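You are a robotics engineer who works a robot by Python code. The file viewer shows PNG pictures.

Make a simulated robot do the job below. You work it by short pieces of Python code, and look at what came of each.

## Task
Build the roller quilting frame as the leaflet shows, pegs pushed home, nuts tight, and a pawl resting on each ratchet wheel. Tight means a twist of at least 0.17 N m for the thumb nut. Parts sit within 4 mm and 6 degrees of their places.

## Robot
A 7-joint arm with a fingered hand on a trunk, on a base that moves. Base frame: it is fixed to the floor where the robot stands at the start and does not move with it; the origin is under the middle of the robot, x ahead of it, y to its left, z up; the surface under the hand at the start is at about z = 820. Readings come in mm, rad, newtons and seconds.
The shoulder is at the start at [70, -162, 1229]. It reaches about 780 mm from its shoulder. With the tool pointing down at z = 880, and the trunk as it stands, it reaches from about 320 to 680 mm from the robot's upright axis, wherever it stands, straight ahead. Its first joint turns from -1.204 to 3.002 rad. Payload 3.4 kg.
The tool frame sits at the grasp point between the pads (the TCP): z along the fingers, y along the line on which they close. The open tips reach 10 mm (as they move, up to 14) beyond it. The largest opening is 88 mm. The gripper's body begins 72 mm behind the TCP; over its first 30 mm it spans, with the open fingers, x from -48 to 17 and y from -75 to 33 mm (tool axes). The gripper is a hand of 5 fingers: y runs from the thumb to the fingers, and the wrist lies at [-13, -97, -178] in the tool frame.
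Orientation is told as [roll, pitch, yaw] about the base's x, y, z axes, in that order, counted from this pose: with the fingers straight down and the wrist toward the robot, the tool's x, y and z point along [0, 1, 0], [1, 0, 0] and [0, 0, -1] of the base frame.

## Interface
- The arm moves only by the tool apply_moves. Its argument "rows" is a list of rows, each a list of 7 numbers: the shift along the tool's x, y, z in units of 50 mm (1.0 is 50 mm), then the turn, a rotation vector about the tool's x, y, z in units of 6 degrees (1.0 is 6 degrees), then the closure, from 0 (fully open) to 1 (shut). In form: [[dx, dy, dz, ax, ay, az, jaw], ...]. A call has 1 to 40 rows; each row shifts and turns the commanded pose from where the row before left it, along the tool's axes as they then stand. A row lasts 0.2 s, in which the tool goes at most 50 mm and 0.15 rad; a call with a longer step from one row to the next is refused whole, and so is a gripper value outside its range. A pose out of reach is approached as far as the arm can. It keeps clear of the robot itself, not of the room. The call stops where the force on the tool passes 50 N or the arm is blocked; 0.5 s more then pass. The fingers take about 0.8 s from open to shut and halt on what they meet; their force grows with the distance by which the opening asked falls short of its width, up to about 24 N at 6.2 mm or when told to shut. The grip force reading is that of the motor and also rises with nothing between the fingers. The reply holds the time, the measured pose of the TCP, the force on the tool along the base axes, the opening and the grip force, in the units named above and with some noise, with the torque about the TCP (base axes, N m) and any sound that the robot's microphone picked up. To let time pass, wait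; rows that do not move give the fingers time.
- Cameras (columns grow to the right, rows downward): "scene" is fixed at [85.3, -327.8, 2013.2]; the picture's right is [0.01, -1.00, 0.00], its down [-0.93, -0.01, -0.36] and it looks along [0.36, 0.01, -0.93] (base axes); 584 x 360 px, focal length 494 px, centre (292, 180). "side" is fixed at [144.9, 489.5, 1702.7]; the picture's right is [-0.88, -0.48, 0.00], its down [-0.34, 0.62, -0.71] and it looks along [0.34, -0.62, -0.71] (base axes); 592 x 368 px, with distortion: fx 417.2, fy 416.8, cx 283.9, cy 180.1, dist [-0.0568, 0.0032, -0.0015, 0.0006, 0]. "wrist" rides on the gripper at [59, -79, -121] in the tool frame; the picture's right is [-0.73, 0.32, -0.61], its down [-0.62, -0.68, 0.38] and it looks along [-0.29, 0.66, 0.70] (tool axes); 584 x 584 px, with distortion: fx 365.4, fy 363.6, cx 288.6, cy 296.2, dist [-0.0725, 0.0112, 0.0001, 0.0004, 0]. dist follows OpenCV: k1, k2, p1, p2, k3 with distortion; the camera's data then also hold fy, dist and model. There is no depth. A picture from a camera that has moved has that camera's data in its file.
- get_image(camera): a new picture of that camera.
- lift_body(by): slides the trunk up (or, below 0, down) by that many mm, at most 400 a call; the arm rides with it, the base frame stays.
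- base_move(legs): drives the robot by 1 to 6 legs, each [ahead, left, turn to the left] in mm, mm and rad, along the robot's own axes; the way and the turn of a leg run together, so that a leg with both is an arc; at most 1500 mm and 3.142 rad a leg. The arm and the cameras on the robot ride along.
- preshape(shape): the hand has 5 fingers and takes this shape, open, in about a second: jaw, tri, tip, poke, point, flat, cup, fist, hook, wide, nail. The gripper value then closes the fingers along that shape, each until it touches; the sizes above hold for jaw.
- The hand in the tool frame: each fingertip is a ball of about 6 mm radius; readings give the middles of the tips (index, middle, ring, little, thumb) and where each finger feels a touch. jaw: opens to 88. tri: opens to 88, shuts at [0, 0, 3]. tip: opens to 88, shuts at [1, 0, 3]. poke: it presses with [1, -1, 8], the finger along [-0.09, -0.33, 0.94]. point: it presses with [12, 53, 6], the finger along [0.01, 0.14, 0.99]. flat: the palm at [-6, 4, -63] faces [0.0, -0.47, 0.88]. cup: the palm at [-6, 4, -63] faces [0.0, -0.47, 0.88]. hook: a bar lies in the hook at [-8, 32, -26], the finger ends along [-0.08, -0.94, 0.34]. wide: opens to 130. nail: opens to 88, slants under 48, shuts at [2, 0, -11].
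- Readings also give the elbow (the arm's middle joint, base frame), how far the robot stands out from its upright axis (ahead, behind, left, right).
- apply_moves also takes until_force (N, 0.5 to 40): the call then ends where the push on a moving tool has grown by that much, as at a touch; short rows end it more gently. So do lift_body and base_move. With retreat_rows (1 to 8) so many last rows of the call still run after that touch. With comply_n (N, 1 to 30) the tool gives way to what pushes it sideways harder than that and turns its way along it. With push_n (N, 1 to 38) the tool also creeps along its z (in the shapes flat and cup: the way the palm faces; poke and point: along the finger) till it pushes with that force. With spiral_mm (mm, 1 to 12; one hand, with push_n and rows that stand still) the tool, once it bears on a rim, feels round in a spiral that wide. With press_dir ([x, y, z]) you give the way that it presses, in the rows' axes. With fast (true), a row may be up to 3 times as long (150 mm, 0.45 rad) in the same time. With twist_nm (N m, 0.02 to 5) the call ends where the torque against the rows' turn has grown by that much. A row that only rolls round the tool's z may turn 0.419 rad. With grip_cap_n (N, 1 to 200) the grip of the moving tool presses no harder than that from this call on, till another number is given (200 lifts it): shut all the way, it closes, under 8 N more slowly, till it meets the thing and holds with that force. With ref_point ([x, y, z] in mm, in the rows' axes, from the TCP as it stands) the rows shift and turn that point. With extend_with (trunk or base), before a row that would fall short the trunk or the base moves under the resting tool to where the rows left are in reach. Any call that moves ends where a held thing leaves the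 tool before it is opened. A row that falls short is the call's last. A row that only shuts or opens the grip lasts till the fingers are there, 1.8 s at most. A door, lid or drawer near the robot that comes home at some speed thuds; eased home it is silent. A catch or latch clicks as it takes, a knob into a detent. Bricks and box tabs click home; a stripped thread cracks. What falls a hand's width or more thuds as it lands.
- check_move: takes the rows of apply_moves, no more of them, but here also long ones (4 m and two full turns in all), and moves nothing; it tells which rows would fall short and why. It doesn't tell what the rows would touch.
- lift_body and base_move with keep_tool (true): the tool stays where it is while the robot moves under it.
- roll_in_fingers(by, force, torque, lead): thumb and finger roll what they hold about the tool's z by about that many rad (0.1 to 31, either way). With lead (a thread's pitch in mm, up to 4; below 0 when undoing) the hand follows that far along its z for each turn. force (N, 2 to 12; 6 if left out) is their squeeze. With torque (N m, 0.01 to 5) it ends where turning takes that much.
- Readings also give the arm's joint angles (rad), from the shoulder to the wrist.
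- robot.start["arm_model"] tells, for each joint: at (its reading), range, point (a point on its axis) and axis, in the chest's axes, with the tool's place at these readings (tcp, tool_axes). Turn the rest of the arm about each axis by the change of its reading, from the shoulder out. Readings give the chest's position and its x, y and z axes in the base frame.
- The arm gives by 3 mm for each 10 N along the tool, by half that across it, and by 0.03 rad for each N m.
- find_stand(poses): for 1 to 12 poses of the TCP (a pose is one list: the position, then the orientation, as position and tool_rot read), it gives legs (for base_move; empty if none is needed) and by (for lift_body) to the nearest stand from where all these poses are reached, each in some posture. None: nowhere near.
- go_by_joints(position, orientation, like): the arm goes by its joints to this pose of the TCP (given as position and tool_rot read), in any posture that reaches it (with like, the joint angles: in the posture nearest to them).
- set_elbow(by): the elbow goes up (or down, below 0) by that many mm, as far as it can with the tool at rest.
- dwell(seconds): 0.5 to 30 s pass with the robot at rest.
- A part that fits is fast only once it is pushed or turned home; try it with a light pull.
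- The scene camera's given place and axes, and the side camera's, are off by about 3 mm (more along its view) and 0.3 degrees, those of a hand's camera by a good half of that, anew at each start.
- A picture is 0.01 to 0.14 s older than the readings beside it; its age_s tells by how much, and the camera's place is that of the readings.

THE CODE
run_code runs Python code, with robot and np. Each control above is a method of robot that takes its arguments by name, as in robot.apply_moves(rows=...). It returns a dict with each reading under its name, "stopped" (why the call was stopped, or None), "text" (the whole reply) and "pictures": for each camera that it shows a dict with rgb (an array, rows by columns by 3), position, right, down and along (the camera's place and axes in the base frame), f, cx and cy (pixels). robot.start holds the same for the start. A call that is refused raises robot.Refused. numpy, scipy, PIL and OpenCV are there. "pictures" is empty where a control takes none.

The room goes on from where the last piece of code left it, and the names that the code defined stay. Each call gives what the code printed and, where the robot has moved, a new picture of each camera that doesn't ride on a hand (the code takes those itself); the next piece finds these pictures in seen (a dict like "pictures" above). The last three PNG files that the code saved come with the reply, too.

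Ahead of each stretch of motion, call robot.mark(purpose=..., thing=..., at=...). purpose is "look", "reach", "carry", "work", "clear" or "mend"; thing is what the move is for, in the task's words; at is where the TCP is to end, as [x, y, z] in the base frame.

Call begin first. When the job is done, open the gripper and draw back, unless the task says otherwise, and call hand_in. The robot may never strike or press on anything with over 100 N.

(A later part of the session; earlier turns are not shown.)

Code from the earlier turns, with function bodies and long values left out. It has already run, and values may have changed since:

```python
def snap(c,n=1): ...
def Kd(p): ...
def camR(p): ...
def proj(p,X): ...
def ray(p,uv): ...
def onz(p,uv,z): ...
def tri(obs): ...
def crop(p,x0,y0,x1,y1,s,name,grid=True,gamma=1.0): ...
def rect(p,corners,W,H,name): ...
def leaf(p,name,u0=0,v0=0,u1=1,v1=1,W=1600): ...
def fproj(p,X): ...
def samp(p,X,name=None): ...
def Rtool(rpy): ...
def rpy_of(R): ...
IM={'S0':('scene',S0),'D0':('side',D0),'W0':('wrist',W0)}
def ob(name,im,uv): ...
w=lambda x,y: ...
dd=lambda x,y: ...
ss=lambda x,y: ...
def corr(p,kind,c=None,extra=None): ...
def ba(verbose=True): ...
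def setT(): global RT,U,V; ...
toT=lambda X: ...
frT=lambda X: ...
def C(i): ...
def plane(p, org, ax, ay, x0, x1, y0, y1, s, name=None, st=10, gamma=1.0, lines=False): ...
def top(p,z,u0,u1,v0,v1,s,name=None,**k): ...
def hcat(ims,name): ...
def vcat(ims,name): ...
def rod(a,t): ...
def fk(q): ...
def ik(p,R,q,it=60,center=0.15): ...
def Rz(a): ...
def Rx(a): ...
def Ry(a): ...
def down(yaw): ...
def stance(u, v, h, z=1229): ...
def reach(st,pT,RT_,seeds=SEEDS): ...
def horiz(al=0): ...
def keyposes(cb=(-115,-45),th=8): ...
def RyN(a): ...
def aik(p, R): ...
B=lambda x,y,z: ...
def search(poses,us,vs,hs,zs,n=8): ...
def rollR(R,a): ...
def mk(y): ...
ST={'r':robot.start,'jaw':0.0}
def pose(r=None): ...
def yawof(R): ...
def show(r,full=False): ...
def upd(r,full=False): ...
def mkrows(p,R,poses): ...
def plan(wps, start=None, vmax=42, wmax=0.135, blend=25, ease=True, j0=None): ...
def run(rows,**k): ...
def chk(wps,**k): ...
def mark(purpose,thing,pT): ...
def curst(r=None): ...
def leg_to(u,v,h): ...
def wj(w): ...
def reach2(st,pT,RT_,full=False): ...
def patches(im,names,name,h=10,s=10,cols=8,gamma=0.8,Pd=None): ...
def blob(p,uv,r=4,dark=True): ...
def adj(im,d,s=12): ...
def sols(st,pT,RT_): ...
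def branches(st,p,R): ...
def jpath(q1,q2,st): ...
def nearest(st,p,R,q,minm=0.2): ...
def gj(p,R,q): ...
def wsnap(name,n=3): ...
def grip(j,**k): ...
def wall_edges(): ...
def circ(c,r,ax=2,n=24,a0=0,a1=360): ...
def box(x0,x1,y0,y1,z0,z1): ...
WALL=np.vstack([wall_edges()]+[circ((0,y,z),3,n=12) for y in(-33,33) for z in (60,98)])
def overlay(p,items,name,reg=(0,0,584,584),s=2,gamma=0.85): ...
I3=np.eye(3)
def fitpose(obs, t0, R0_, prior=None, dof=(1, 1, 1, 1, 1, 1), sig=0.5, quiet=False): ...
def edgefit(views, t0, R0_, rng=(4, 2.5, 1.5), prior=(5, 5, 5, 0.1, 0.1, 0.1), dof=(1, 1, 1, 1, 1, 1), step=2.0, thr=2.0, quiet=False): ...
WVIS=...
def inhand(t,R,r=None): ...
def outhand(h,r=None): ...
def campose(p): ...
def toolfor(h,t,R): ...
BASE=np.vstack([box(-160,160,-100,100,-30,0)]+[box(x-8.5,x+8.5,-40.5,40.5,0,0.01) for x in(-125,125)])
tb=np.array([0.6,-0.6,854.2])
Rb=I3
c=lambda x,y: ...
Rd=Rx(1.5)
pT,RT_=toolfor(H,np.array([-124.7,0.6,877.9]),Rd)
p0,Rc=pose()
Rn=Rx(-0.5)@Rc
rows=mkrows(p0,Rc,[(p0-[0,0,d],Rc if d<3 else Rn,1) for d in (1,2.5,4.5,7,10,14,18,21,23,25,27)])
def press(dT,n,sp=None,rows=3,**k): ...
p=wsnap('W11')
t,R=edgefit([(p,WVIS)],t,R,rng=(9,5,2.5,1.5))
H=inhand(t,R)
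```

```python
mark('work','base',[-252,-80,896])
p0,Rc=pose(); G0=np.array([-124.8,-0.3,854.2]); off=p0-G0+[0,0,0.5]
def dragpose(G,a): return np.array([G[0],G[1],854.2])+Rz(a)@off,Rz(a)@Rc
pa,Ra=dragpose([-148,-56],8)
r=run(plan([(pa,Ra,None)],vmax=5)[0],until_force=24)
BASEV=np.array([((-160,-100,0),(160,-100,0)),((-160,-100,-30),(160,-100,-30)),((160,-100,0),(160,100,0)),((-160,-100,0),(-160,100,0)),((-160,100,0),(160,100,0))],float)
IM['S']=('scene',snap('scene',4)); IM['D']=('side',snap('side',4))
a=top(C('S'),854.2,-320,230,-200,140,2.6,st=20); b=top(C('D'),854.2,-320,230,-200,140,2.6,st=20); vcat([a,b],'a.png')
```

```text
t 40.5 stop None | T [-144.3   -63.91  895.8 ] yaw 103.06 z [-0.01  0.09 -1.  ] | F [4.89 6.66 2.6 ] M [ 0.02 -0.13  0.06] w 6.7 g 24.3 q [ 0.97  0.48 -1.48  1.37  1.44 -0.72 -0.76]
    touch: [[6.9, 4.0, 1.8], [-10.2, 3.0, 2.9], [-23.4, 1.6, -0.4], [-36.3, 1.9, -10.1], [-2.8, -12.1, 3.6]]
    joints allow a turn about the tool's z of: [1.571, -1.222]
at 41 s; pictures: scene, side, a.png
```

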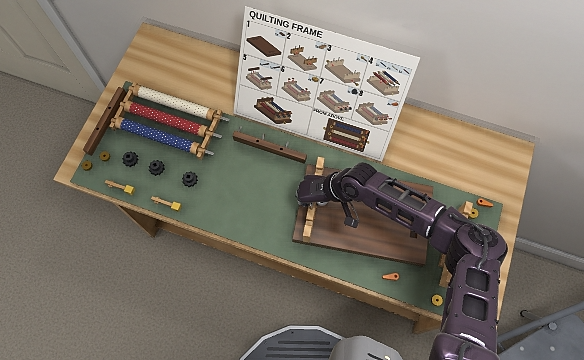

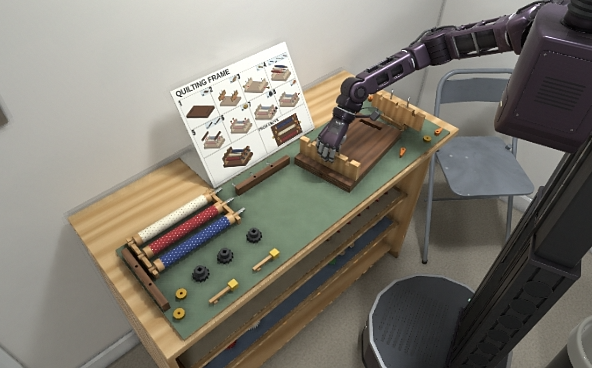

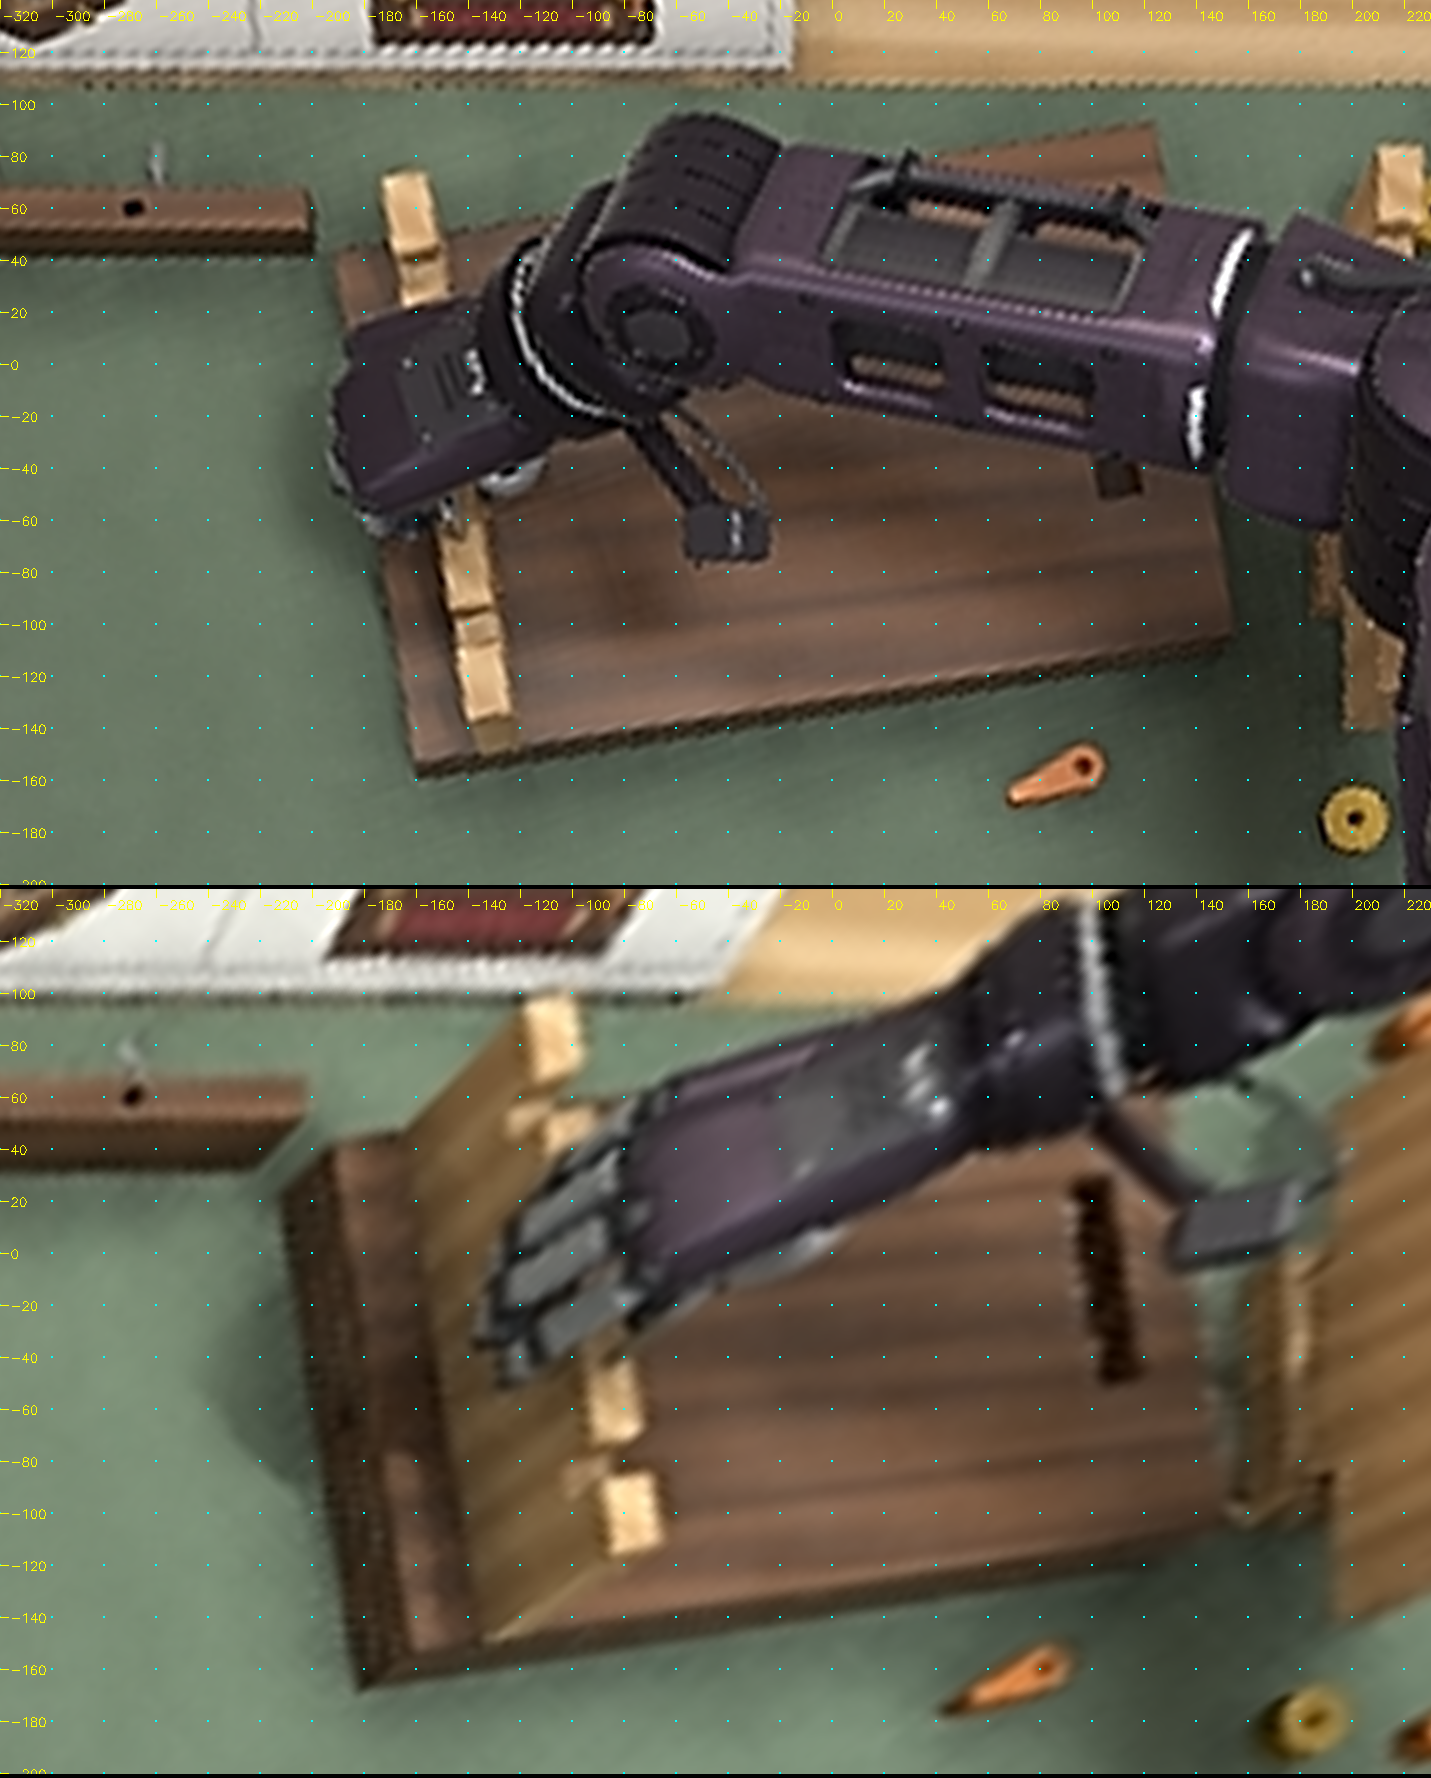

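```python
pa,Ra=dragpose([-260,-65],5)
r=run(plan([(pa,Ra,None)],vmax=5)[0],until_force=24)
IM['S']=('scene',snap('scene',4)); IM['D']=('side',snap('side',4))
a=top(C('S'),854.2,-420,130,-200,140,2.6,st=20); b=top(C('D'),854.2,-420,130,-200,140,2.6,st=20); vcat([a,b],'a.png')
p=wsnap('W12'); t,R=outhand(H); print(t); t,R=edgefit([(p,WVIS)],t,R,rng=(14,9,5,2.5,1.5))
overlay(p,[(WALL,t,R)],'b.png',(0,0,584,584),2);
```

```text
t 46.1 stop None | T [-259.83  -84.15  895.  ] yaw 101.05 z [ 0.    0.07 -1.  ] | F [ 7.97 -0.42  3.9 ] M [ 0.   -0.17  0.11] w 6.3 g 24.2 q [ 1.    0.12 -1.5   1.04  1.39 -0.72 -0.67]
    touch: [[0.7, 3.6, 2.0], [-6.1, 2.6, 3.1], [-22.8, 0.9, -1.0], [-34.8, -0.2, -11.1], [0.4, -13.5, 2.8]]
    joints allow a turn about the tool's z of: [1.571, -0.524]
[-260.38  -71.11  853.48]
t [-255.85  -69.3   853.45] rot [-0.1  -0.46  5.99] n 168 / 188 med 0.19
at 46 s; pictures: scene, side, a.png, b.png
```

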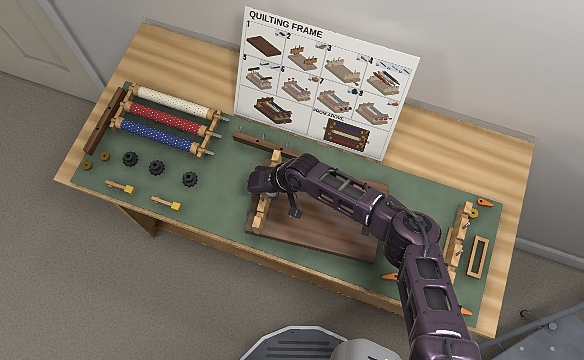

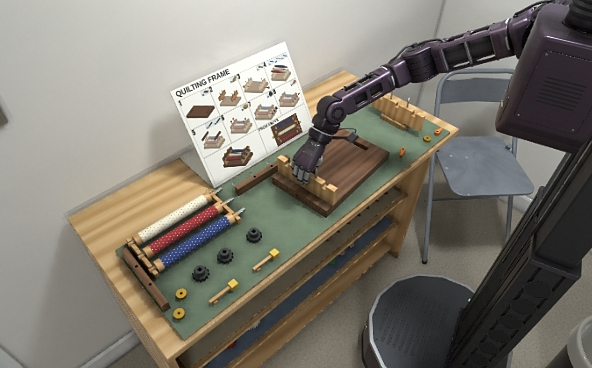

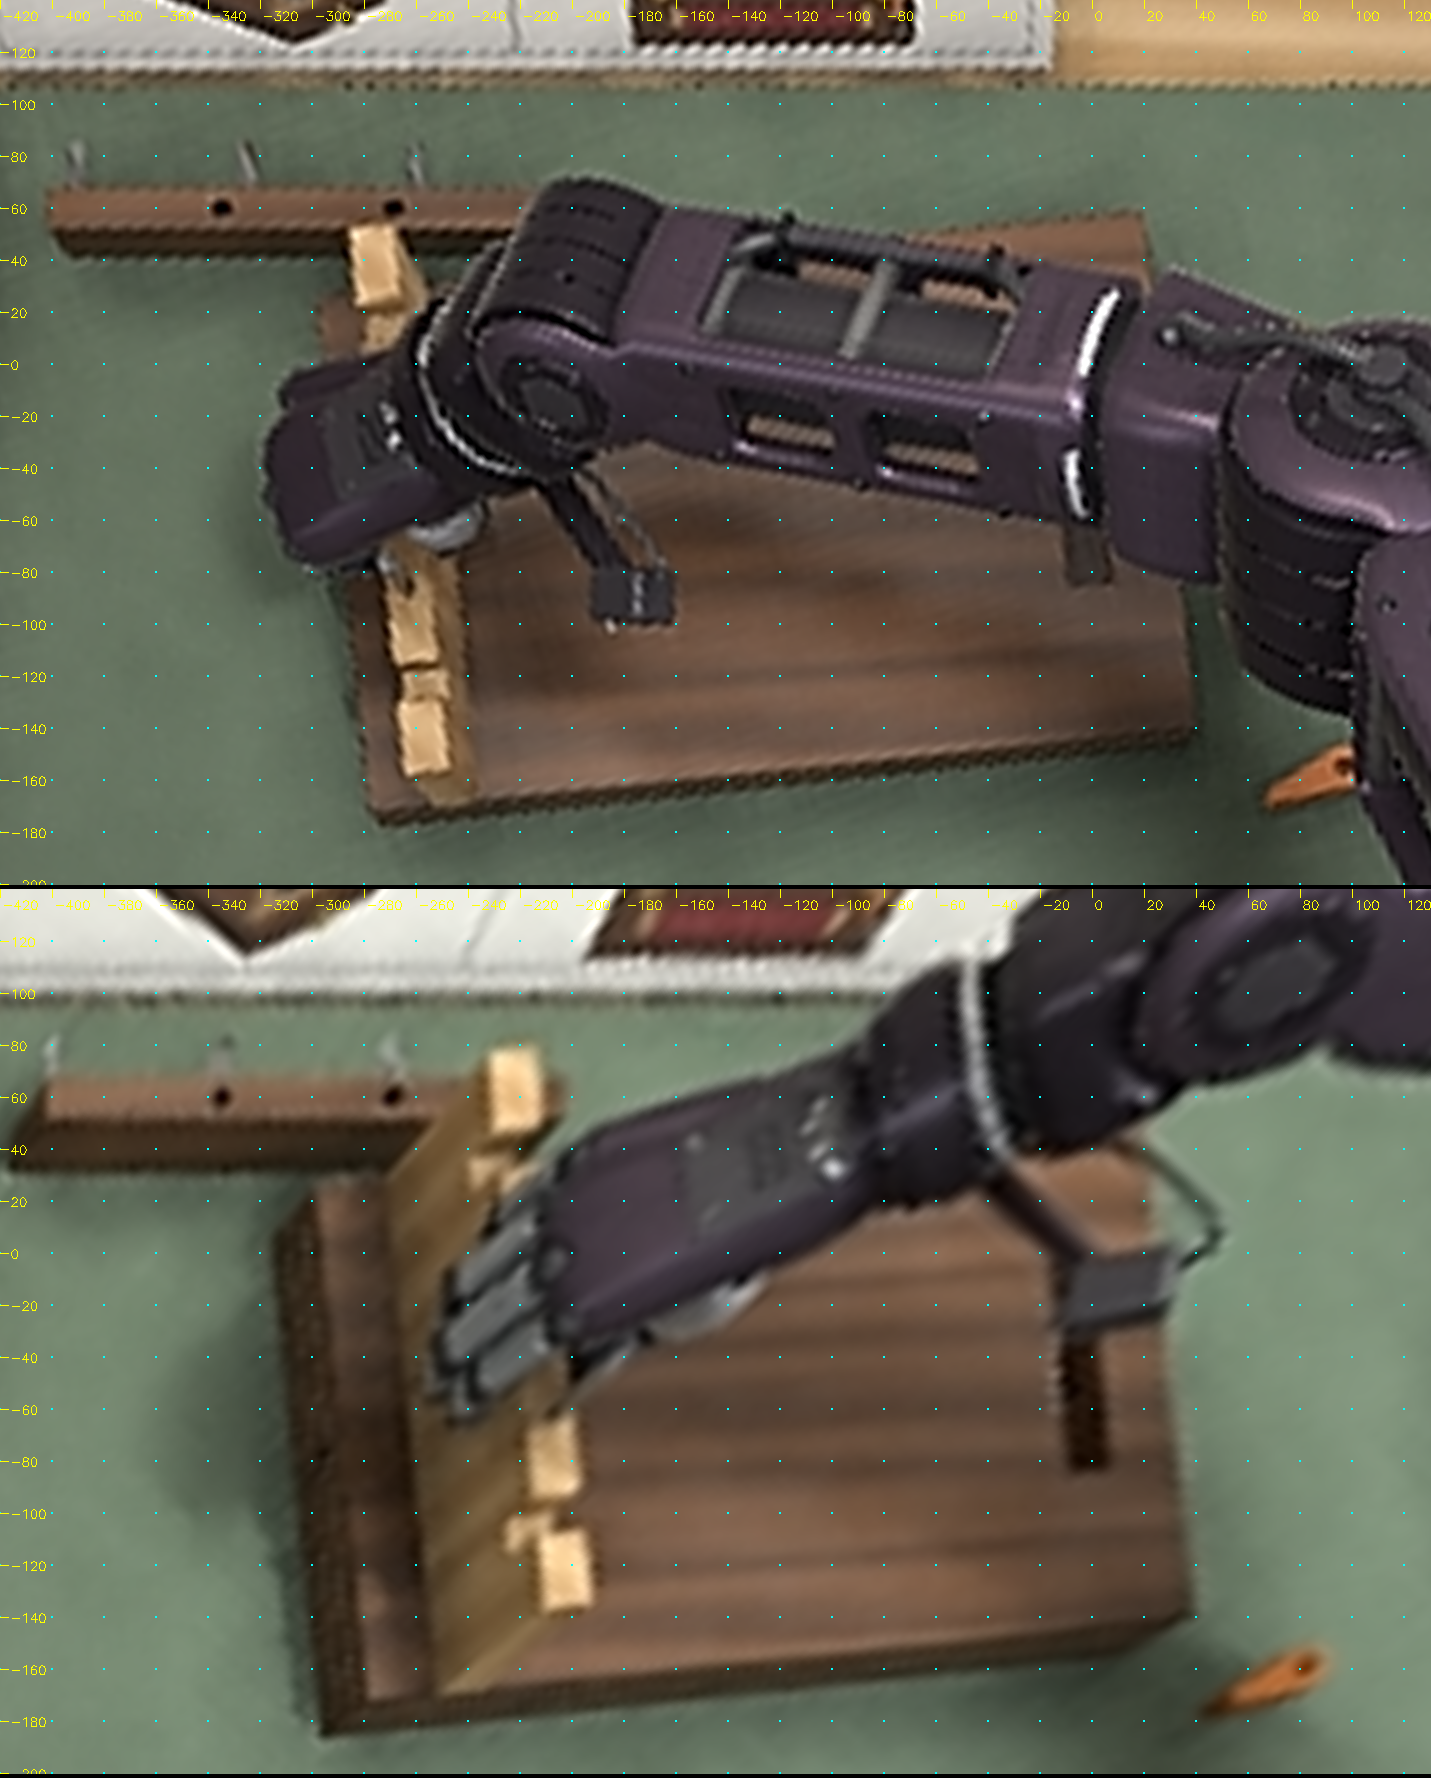

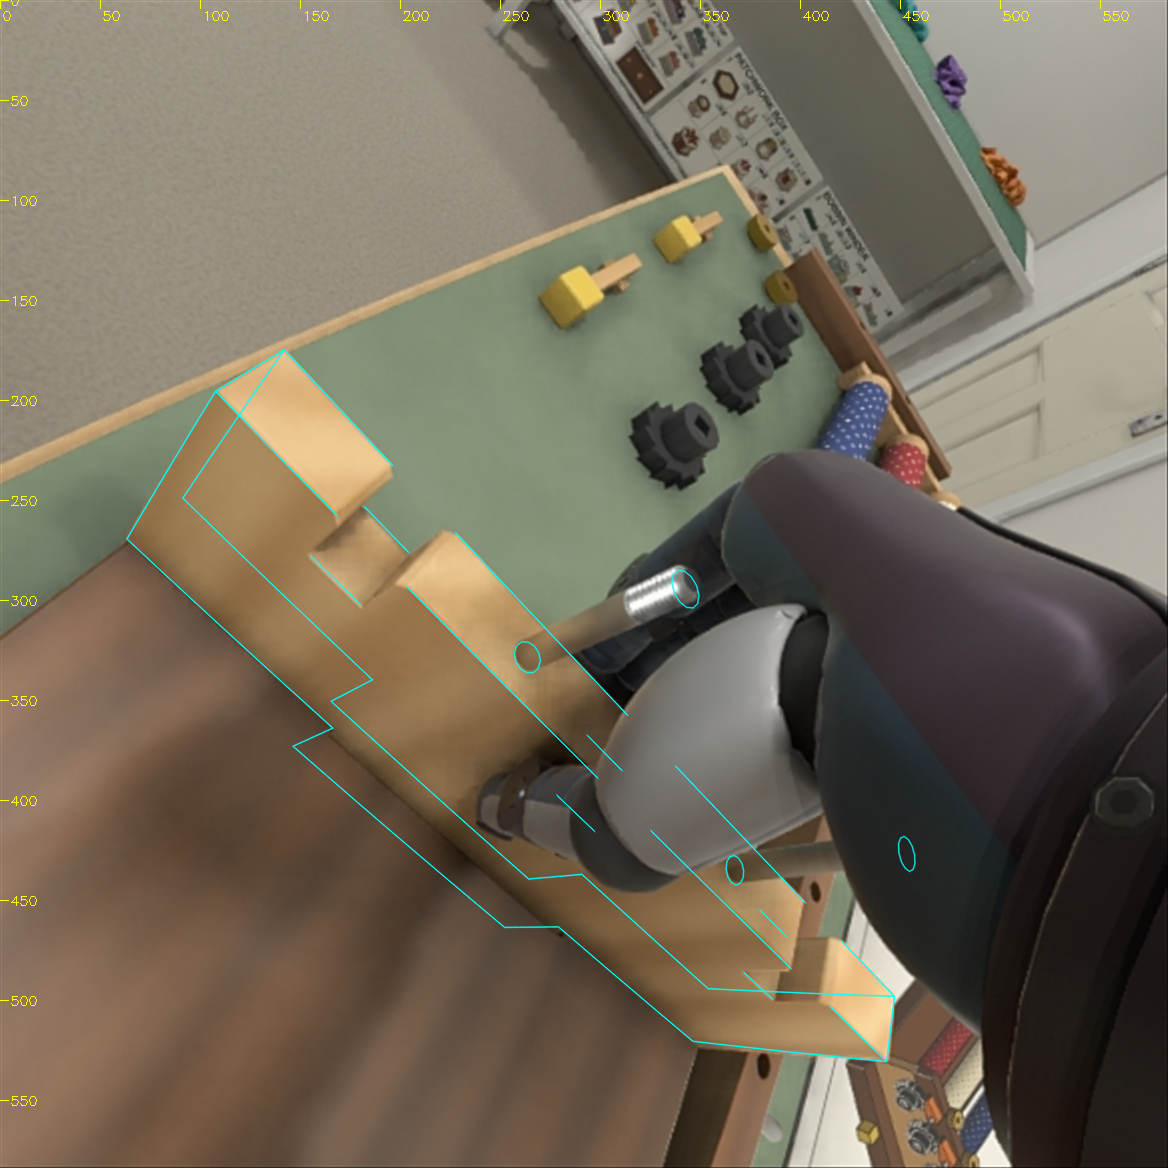

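```python
mark('clear','side wall',[-258,-84,975])
p0,Rc=pose()
rows=mkrows(p0,Rc,[(p0+[1.5,0,0],Rc,wj(30)),(p0+[2,0,0],Rc,wj(48))])
rows+=plan([(p0+[2,0,95],None,None),([206.4,-45,985],down(90),wj(80))],start=(p0+[2,0,0],Rc),j0=wj(48),blend=30)[0]
print(robot.check_move(rows=rows)['text'])
run(rows[:5]); mark('reach','side wall',[206.4,-42,890]); run(rows[5:])
r=upd(robot.preshape(shape='tri')); ST['jaw']=0; print(r['fingertips'])
p=wsnap('W13')
IM['S']=('scene',snap('scene',6)); IM['D']=('side',snap('side',6))
tb,Rb=edgefit([(C('S'),BASEV),(C('D'),BASEV[:3])],[-129,-56,854.2],Rz(6),dof=(1,1,0,0,0,1),rng=(3,2,1.2))
overlay(p,[(WALL,np.array([206.4,-39.4,848.4]),I3),(BASE,tb,Rb,(255,0,255))],'a.png');
```

```text
every row is in reach
fingertips at the last pose, as now bent (base frame): [[354.0, -698.0, 978.0], [364.0, -701.0, 977.0], [378.0, -707.0, 981.0], [388.0, -713.0, 991.0], [349.0, -720.0, 977.0]]
t 48.2 stop None | T [-247.26  -81.92  984.8 ] yaw 100.36 z [-0.01  0.08 -1.  ] | F [ 0.48 -0.47  0.2 ] M [-0.01  0.04  0.  ] w 48.3 g 0.1 q [ 1.16  0.27 -1.5   1.38  1.34 -0.83 -0.39]
    joints allow a turn about the tool's z of: [1.222, -0.873]
t 51.1 stop None | T [204.43 -46.79 980.1 ] yaw 89.88 z [-0.01  0.01 -1.  ] | F [ 0.23 -0.66  0.5 ] M [ 0.   -0.01  0.01] w 79.0 g 0.1 q [ 0.81  1.39 -1.27  1.61  2.15 -0.87 -1.42]
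    joints allow a turn about the tool's z of: [0.524, -2.269]
t 52.0 stop None | T [204.15 -47.21 980.5 ] yaw 89.88 z [-0.01  0.01 -1.  ] | F [ 0.13 -0.06  0.2 ] M [ 0.02 -0.02  0.  ] w 81.9 g 0.0 q [ 0.81  1.39 -1.27  1.61  2.14 -0.87 -1.41]
[[8.5, 49.3, 1.9], [-6.8, 50.2, 3.0], [-21.9, -7.1, -41.8], [-30.7, -8.0, -47.4], [0.0, -49.6, 1.4]]
t [-130.08  -56.39  854.2 ] rot [0.   0.   5.85] n 1076 / 1100 med 0.17
at 52 s; pictures: scene, side, a.png
```

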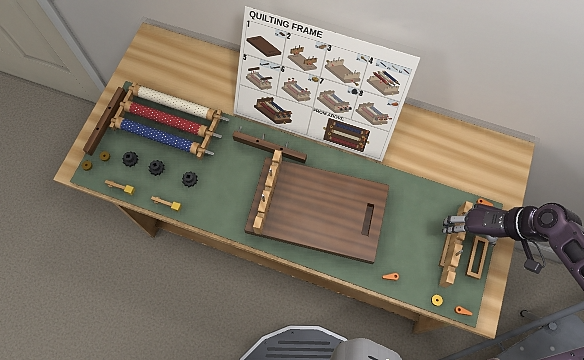

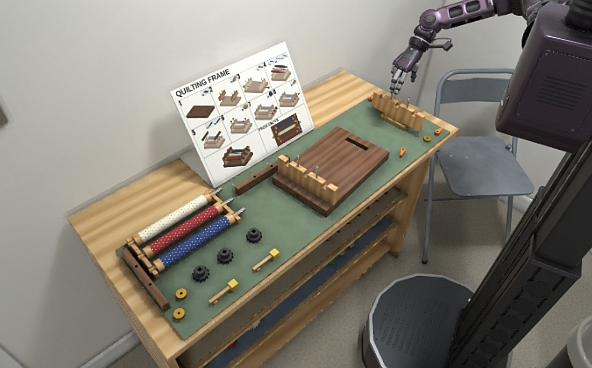

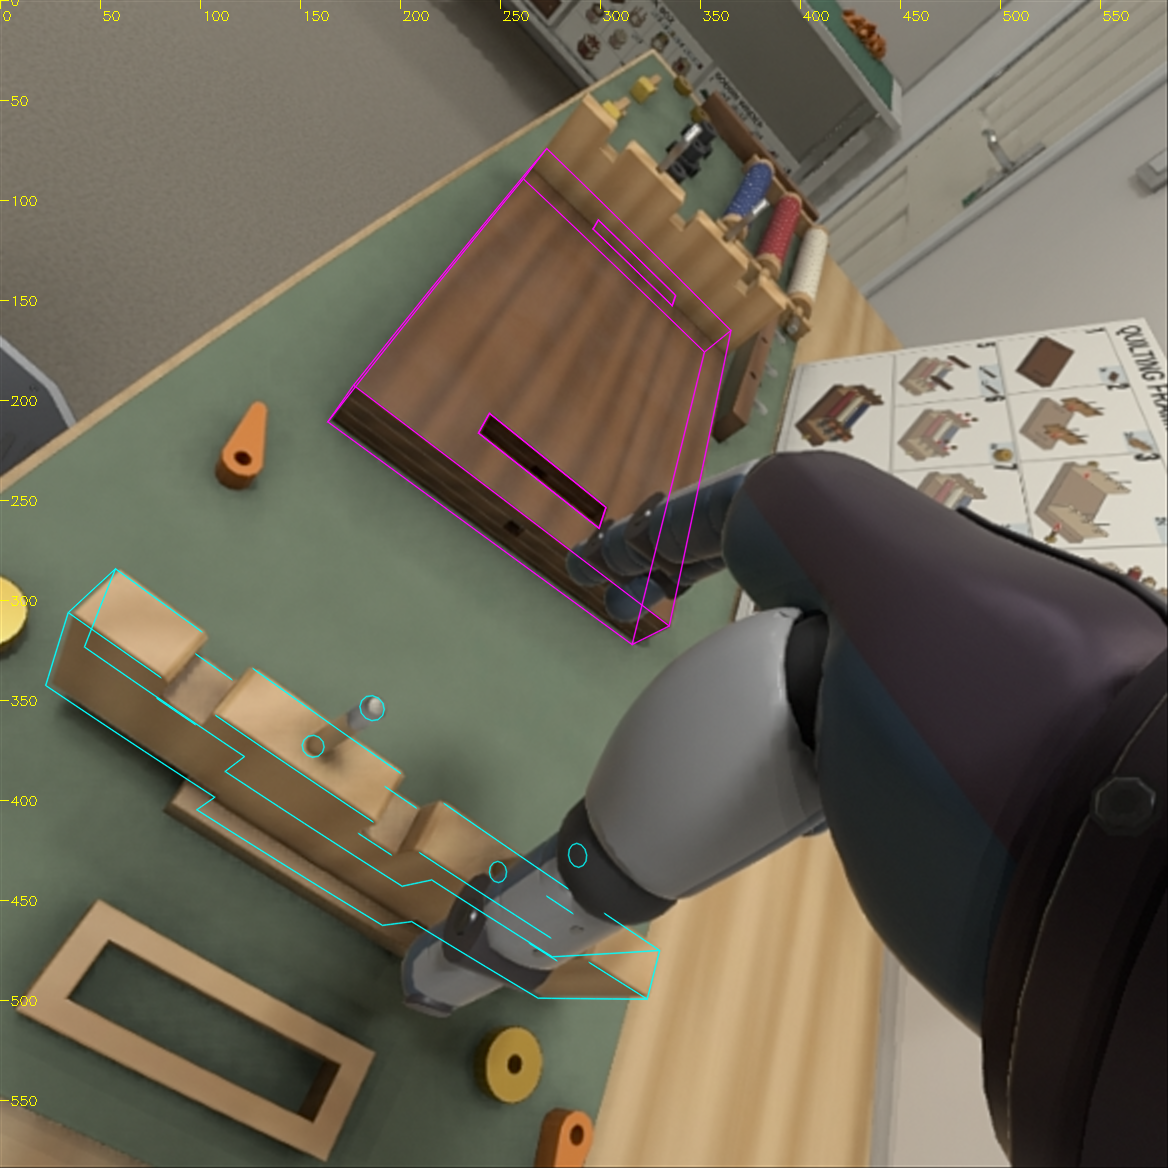

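```python
WV2=np.array([((8,-100,0),(8,-100,60)),((8,-100,0),(8,-42,0)),((8,-100,60),(8,-75,60)),((-8,-100,60),(-8,-75,60)),((-8,-100,60),(8,-100,60)),((8,-57,60),(8,-10,60)),((-8,-57,60),(-8,-10,60)),((8,100,0),(8,100,60)),((-8,100,60),(8,100,60))],float)
t1,R1=edgefit([(p,WV2)],[206.4,-39.4,848.4],I3,dof=(1,1,0,0,0,1))
tgt=np.array([206.6,-55.6,892])
r=run(plan([(tgt+[0,0,60],down(90),wj(38)),(tgt,None,None)],vmax=22,blend=15)[0])
print(r['fingertips']); p=wsnap('W14'); t1,R1=edgefit([(p,WVIS)],[206.4,-39.4,848.4],I3); print(inhand(t1,R1))
overlay(p,[(WALL,t1,R1)],'a.png',(0,100,500,584),2.4);
```

```text
t [205.5  -38.35 848.4 ] rot [0.  0.  0.2] n 171 / 175 med 0.28
t 53.7 stop None | T [207.01 -54.58 890.2 ] yaw 89.88 z [-0.01 -0.   -1.  ] | F [-0.41  0.28 -0.4 ] M [ 0.02 -0.02 -0.03] w 38.6 g 0.0 q [ 0.69  1.24 -1.35  1.41  2.24 -0.76 -1.63]
    joints allow a turn about the tool's z of: [0.524, -2.269]
[[7.6, 25.2, 3.0], [-8.4, 24.9, 2.6], [-20.8, -6.0, -46.4], [-29.7, -6.9, -51.9], [0.2, -24.8, 1.9]]
t [205.46 -39.21 846.39] rot [ 0.08  0.87 -0.04] n 188 / 188 med 0.09
(array([-15.41,   1.37,  43.8 ]), array([[-0.  , -1.  ,  0.  ],
       [-1.  ,  0.  , -0.01],
       [ 0.01, -0.  , -1.  ]]))
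at 54 s; pictures: scene, side, a.png
```

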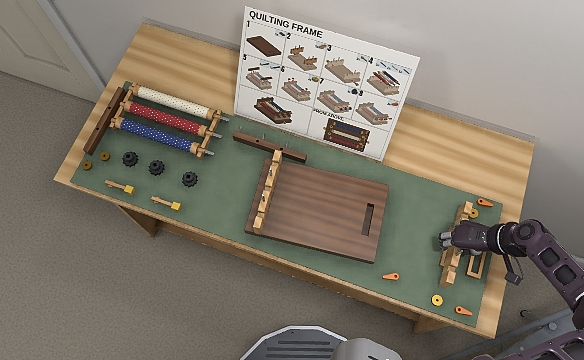

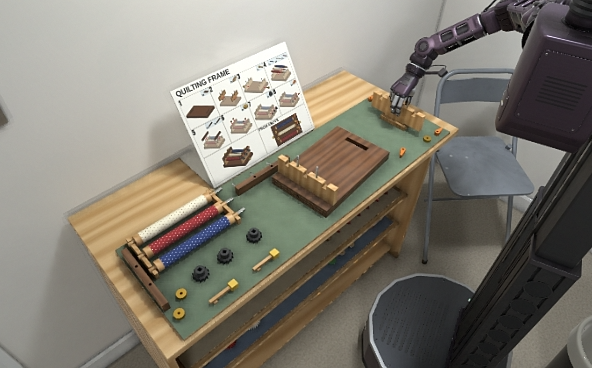

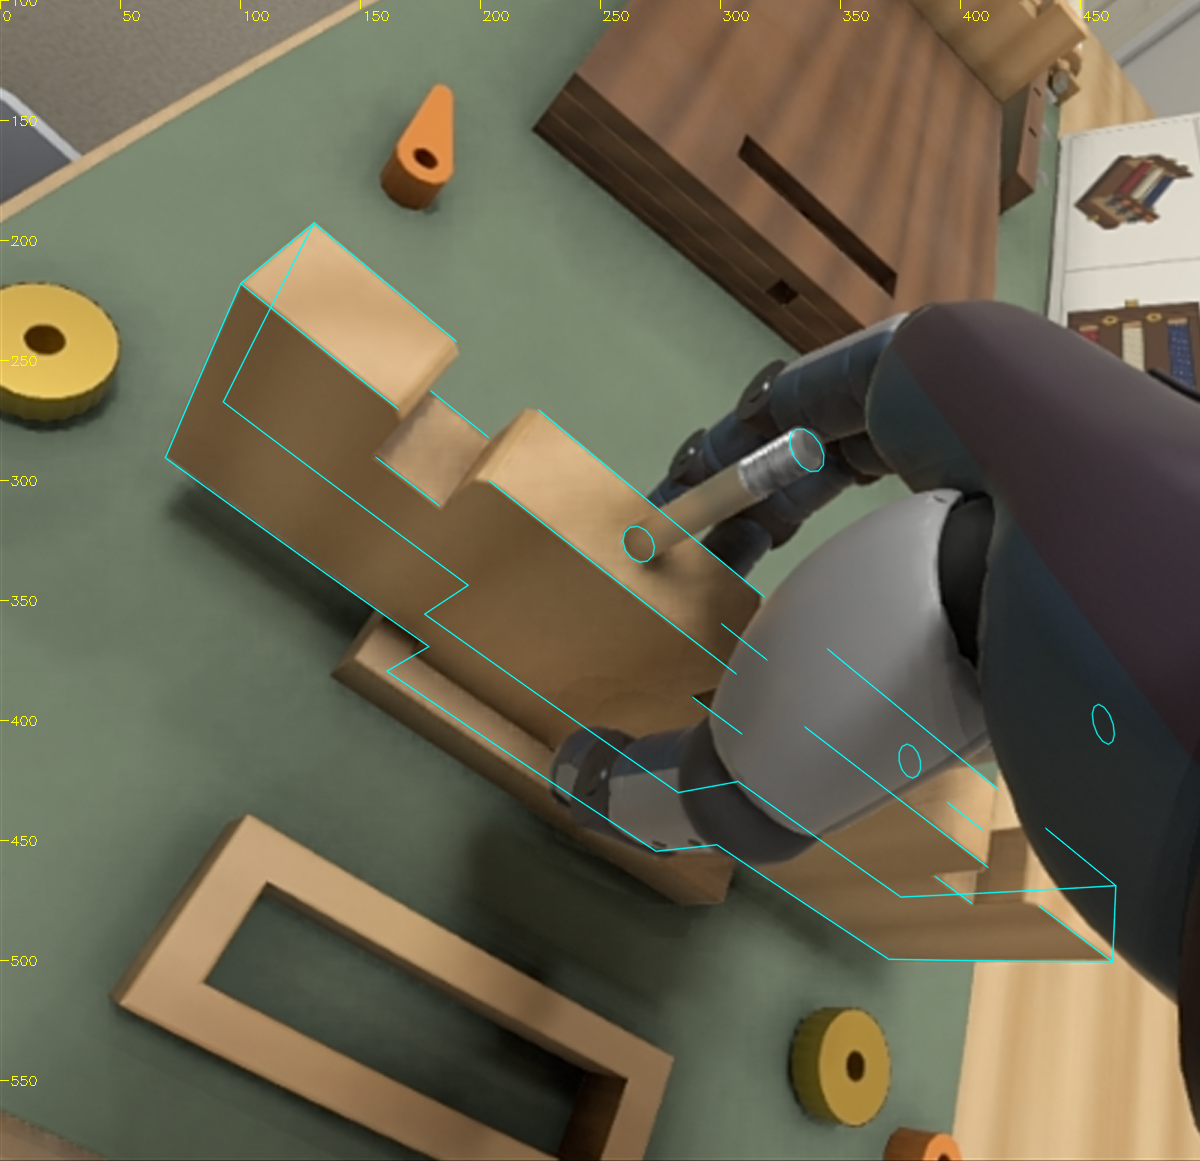

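```python
r=robot.apply_moves(rows=[[0,0,0,0,0,0,1.0],[0,0,0,0,0,0,1.0],[0,0,0,0,0,0,1.0]],grip_cap_n=18); ST['jaw']=1; upd(r); print(r['fingertips'])
mark('carry','side wall',[-5,-59,897])
p0,Rc=pose()
r=run(plan([(p0+[0,0,36],None,None)],vmax=12)[0]); print(r['fingertips'])
p=wsnap('W15'); H=inhand(t1,R1,IM['W14'][1]['r']); t,R=outhand(H); print(t); t,R=edgefit([(p,WVIS)],t,R,rng=(14,9,5,2.5,1.5)); H=inhand(t,R); print(H)
overlay(p,[(WALL,t,R)],'a.png',(0,100,500,584),2.4);
```

```text
t 55.9 stop None | T [206.72 -54.36 890.6 ] yaw 89.88 z [-0.   -0.01 -1.  ] | F [-0.67  0.4  -0.6 ] M [ 0.01  0.03 -0.03] w 8.6 g 18.2 q [ 0.7   1.24 -1.36  1.4   2.23 -0.77 -1.62]
    mean force: [0.08, 0.13, 0.18]
    touch: [[8.0, 5.8, 4.4], [-7.3, 6.0, 3.1], -, -, [0.1, -10.0, 1.8]]
    joints allow a turn about the tool's z of: [0.524, -2.269]
[[8.5, 9.4, 3.6], [-6.9, 10.5, 3.3], [-21.3, -7.0, -52.0], [-29.5, -6.0, -57.2], [0.5, -13.0, 1.8]]
t 57.4 stop None | T [207.15 -55.9  926.7 ] yaw 89.88 z [-0.   -0.01 -1.  ] | F [-0.28 -0.41 -2.2 ] M [-0.06 -0.02  0.  ] w 8.4 g 17.7 q [ 0.75  1.32 -1.34  1.51  2.18 -0.79 -1.52]
    touch: [[7.3, 5.3, 3.0], [-6.8, 6.6, 3.5], -, -, [-0.2, -9.9, 2.1]]
    joints allow a turn about the tool's z of: [0.524, -2.269]
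[[8.4, 9.5, 2.8], [-6.9, 10.5, 3.3], [-21.0, -4.8, -55.0], [-31.3, -4.6, -59.0], [0.3, -14.0, 1.6]]
[205.82 -40.84 882.78]
t [206.41 -40.62 883.06] rot [-2.22  1.98  2.09] n 188 / 188 med 0.15
(array([-15.63,   0.77,  43.51]), array([[-0.04, -1.  , -0.03],
       [-1.  ,  0.04, -0.03],
       [ 0.03,  0.03, -1.  ]]))
at 57 s; pictures: scene, side, a.png
```

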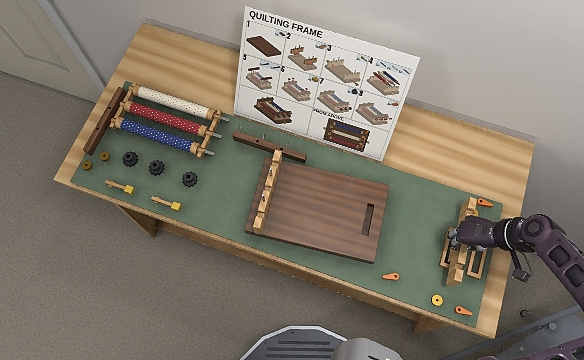

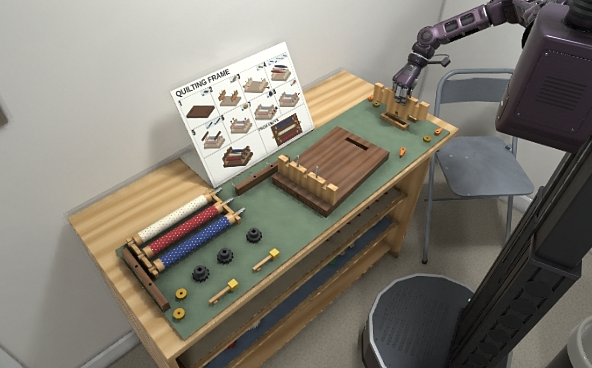

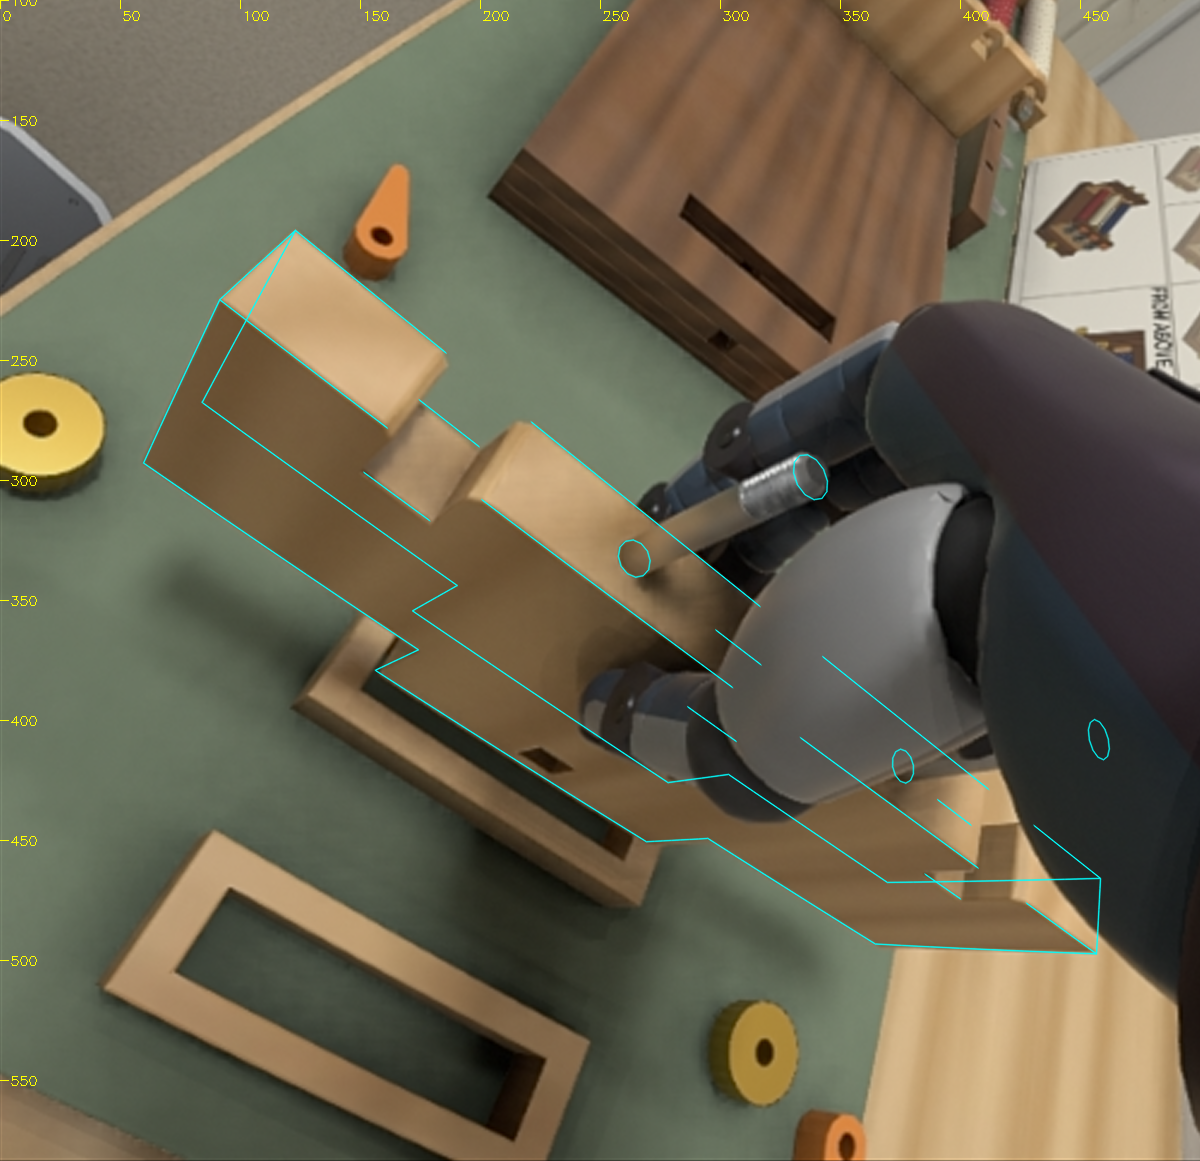

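```python
slot=tb+Rb@[125,0,0]; Rbias=Ry(0.6)
pT,RT_=toolfor(H,slot+[0,0,24+9],Rb@Rbias); p0,Rc=pose()
r=run(plan([(p0+[-30,0,28],None,None),(pT+[15,0,25],RT_,None),(pT,None,None)],vmax=30,blend=20)[0])
p=wsnap('W16'); t,R=outhand(H); print(t); t,R=edgefit([(p,WVIS)],t,R,rng=(14,9,5,2.5,1.5)); H=inhand(t,R); print(H)
BV2=np.array([((133.3,-39,0),(133.3,39,0)),((125,-40.4,0),(132,-40.4,0)),((128,-100,0),(158,-100,0)),((160,-98,0),(160,70,0))],float)
overlay(p,[(WALL,t,R),(BASE,tb,Rb,(255,0,255))],'a.png',(0,100,500,584),2.8);
```

```text
t 59.8 stop None | T [ -5.24 -58.82 930.5 ] yaw 93.54 z [ 0.02  0.04 -1.  ] | F [-0.13  0.38 -1.7 ] M [-0.03  0.01  0.04] w 8.1 g 17.7 q [ 0.99  0.92 -1.5   1.7   1.53 -0.68 -0.69]
    touch: [[7.9, 5.4, 4.1], [-7.6, 5.6, 3.4], -, -, [0.7, -10.2, 1.2]]
    joints allow a turn about the tool's z of: [1.396, -2.793]
[ -6.17 -41.7  887.55]
t [ -4.88 -44.94 886.48] rot [-0.65  0.67  3.4 ] n 186 / 188 med 0.18
(array([-12.28,  -0.29,  44.49]), array([[ 0.  , -1.  , -0.05],
       [-1.  , -0.  , -0.03],
       [ 0.03,  0.05, -1.  ]]))
at 60 s; pictures: scene, side, a.png
```

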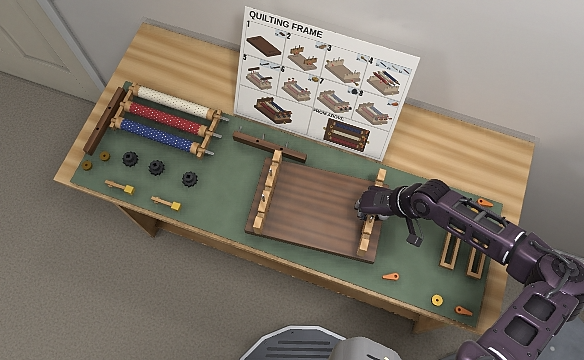

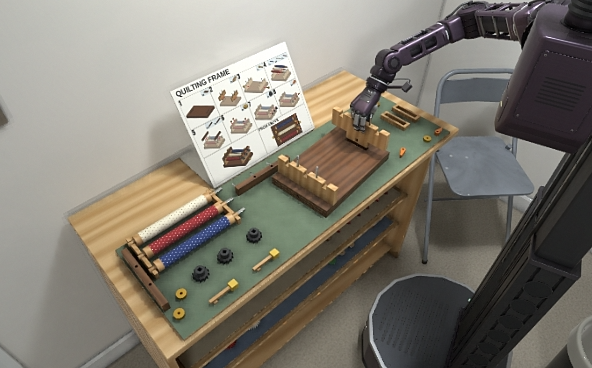

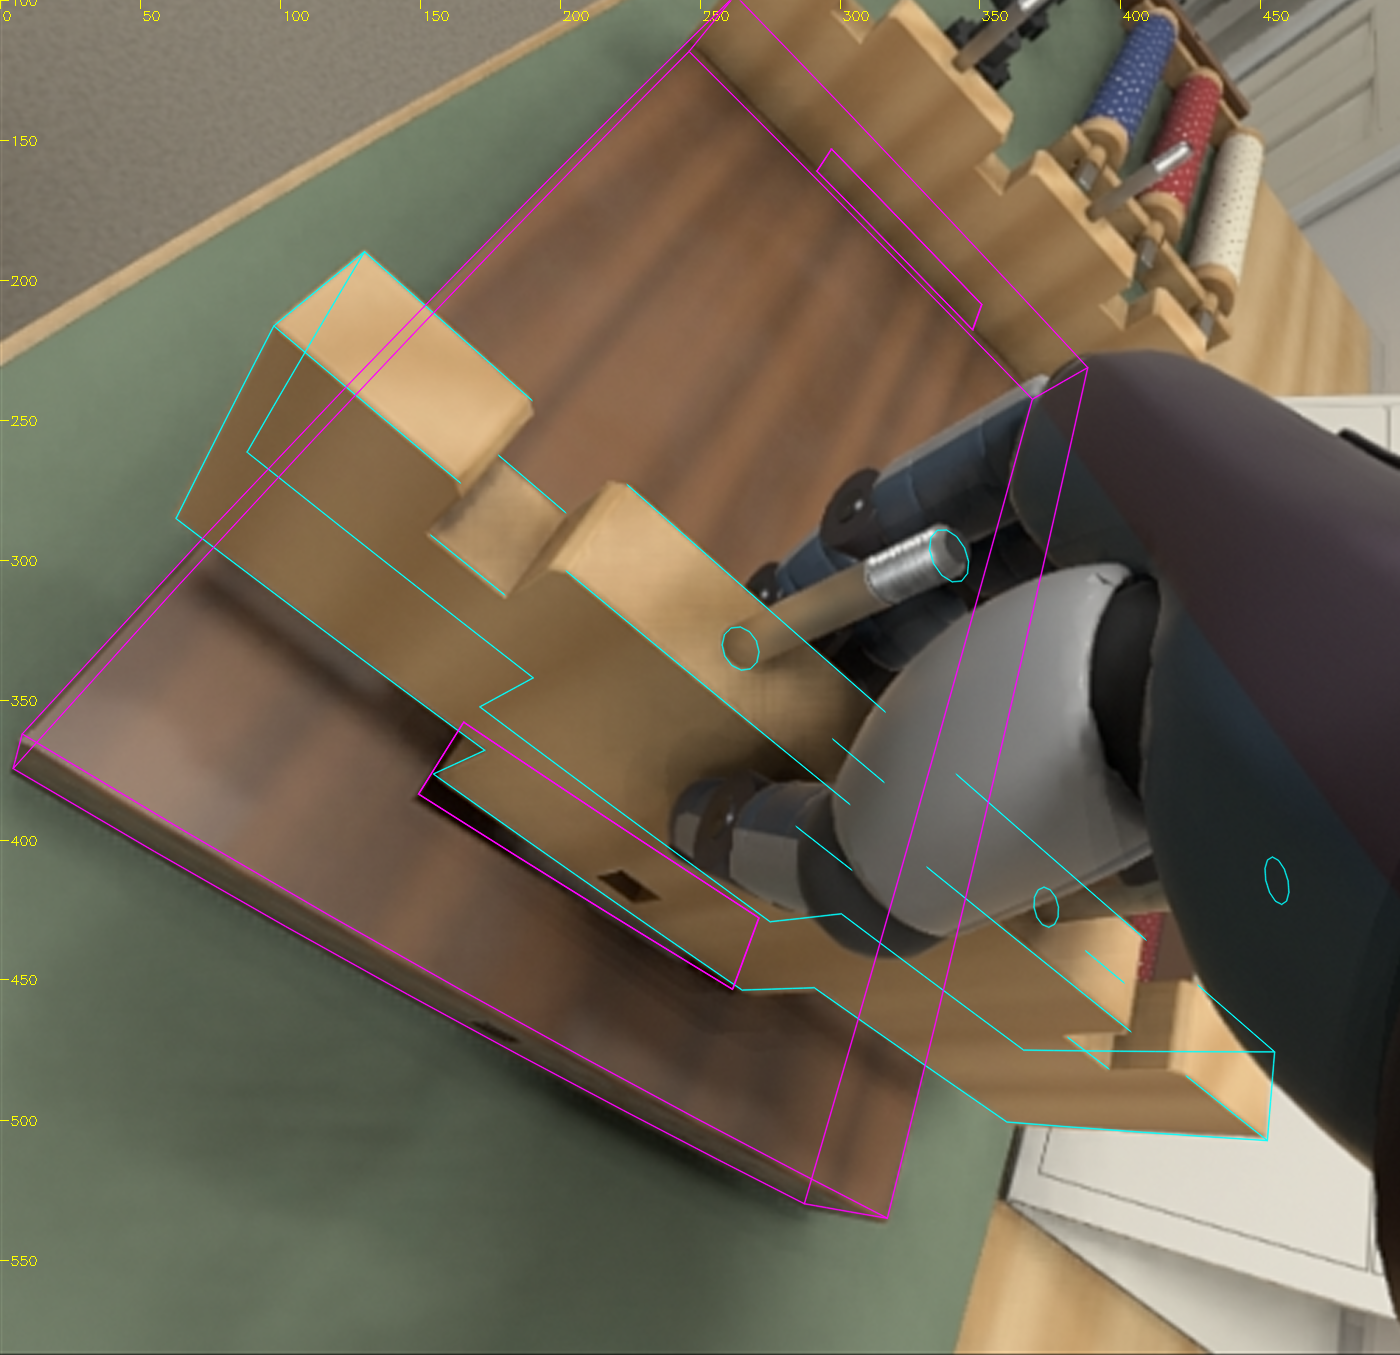

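```python
BV2=np.array([((133.3,-39,0),(133.3,15,0)),((128,-40.4,0),(132,-40.4,0)),((130,-100,0),(158,-100,0)),((160,-98,-30),(160,-30,-30)),((160,55,0),(160,98,0)),((125,100,0),(158,100,0)),((-100,-100,0),(20,-100,0))],float)
tb2,Rb2=edgefit([(p,BV2)],tb,Rb,dof=(1,1,0,0,0,1),rng=(3,2,1.2))
slot=tb2+Rb2@[125,0,0]; print(slot,tb+Rb@[125,0,0])
pT,RT_=toolfor(H,slot+Rb2@[-0.6,0.2,24+1.5],Rb2@Ry(0.4)); p0,Rc=pose()
rows=plan([(pT,RT_,None)],vmax=3.5,wmax=0.02)[0]
r=run(rows)
p=wsnap('W17'); t,R=outhand(H); t,R=edgefit([(p,WVIS)],t,R,rng=(9,5,2.5,1.5)); H=inhand(t,R)
tb2,Rb2=edgefit([(p,BV2[2:])],tb,Rb,dof=(1,1,0,0,0,1),rng=(3,2,1.2)); slot=tb2+Rb2@[125,0,0]
for y in(-40,40): print(Rb2.T@(t+R@[0,y,-24]-slot))
overlay(p,[(WALL,t,R),(BASE,tb2,Rb2,(255,0,255))],'a.png',(100,300,340,500),5);
```

```text
t [-129.28  -56.09  854.2 ] rot [0.   0.   5.93] n 168 / 174 med 0.14
[ -4.95 -43.17 854.2 ] [ -5.73 -43.66 854.2 ]
t 60.8 stop None | T [ -5.05 -58.75 923.5 ] yaw 96.07 z [ 0.02  0.04 -1.  ] | F [-0.63 -0.64 -1.3 ] M [ 0.01 -0.02  0.01] w 8.1 g 18.2 q [ 0.98  0.9  -1.5   1.67  1.56 -0.7  -0.78]
    touch: [[8.5, 6.4, 3.8], [-7.3, 6.5, 2.2], -, -, [0.0, -10.2, 2.2]]
    joints allow a turn about the tool's z of: [1.396, -2.793]
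t [ -5.62 -43.15 880.91] rot [-0.32  0.27  6.  ] n 185 / 188 med 0.17
t [-130.    -56.23  854.2 ] rot [0.   0.   6.09] n 145 / 145 med 0.17
[ -0.12 -40.32   2.92]
[ 0.   39.68  2.5 ]
at 61 s; pictures: scene, side, a.png
```

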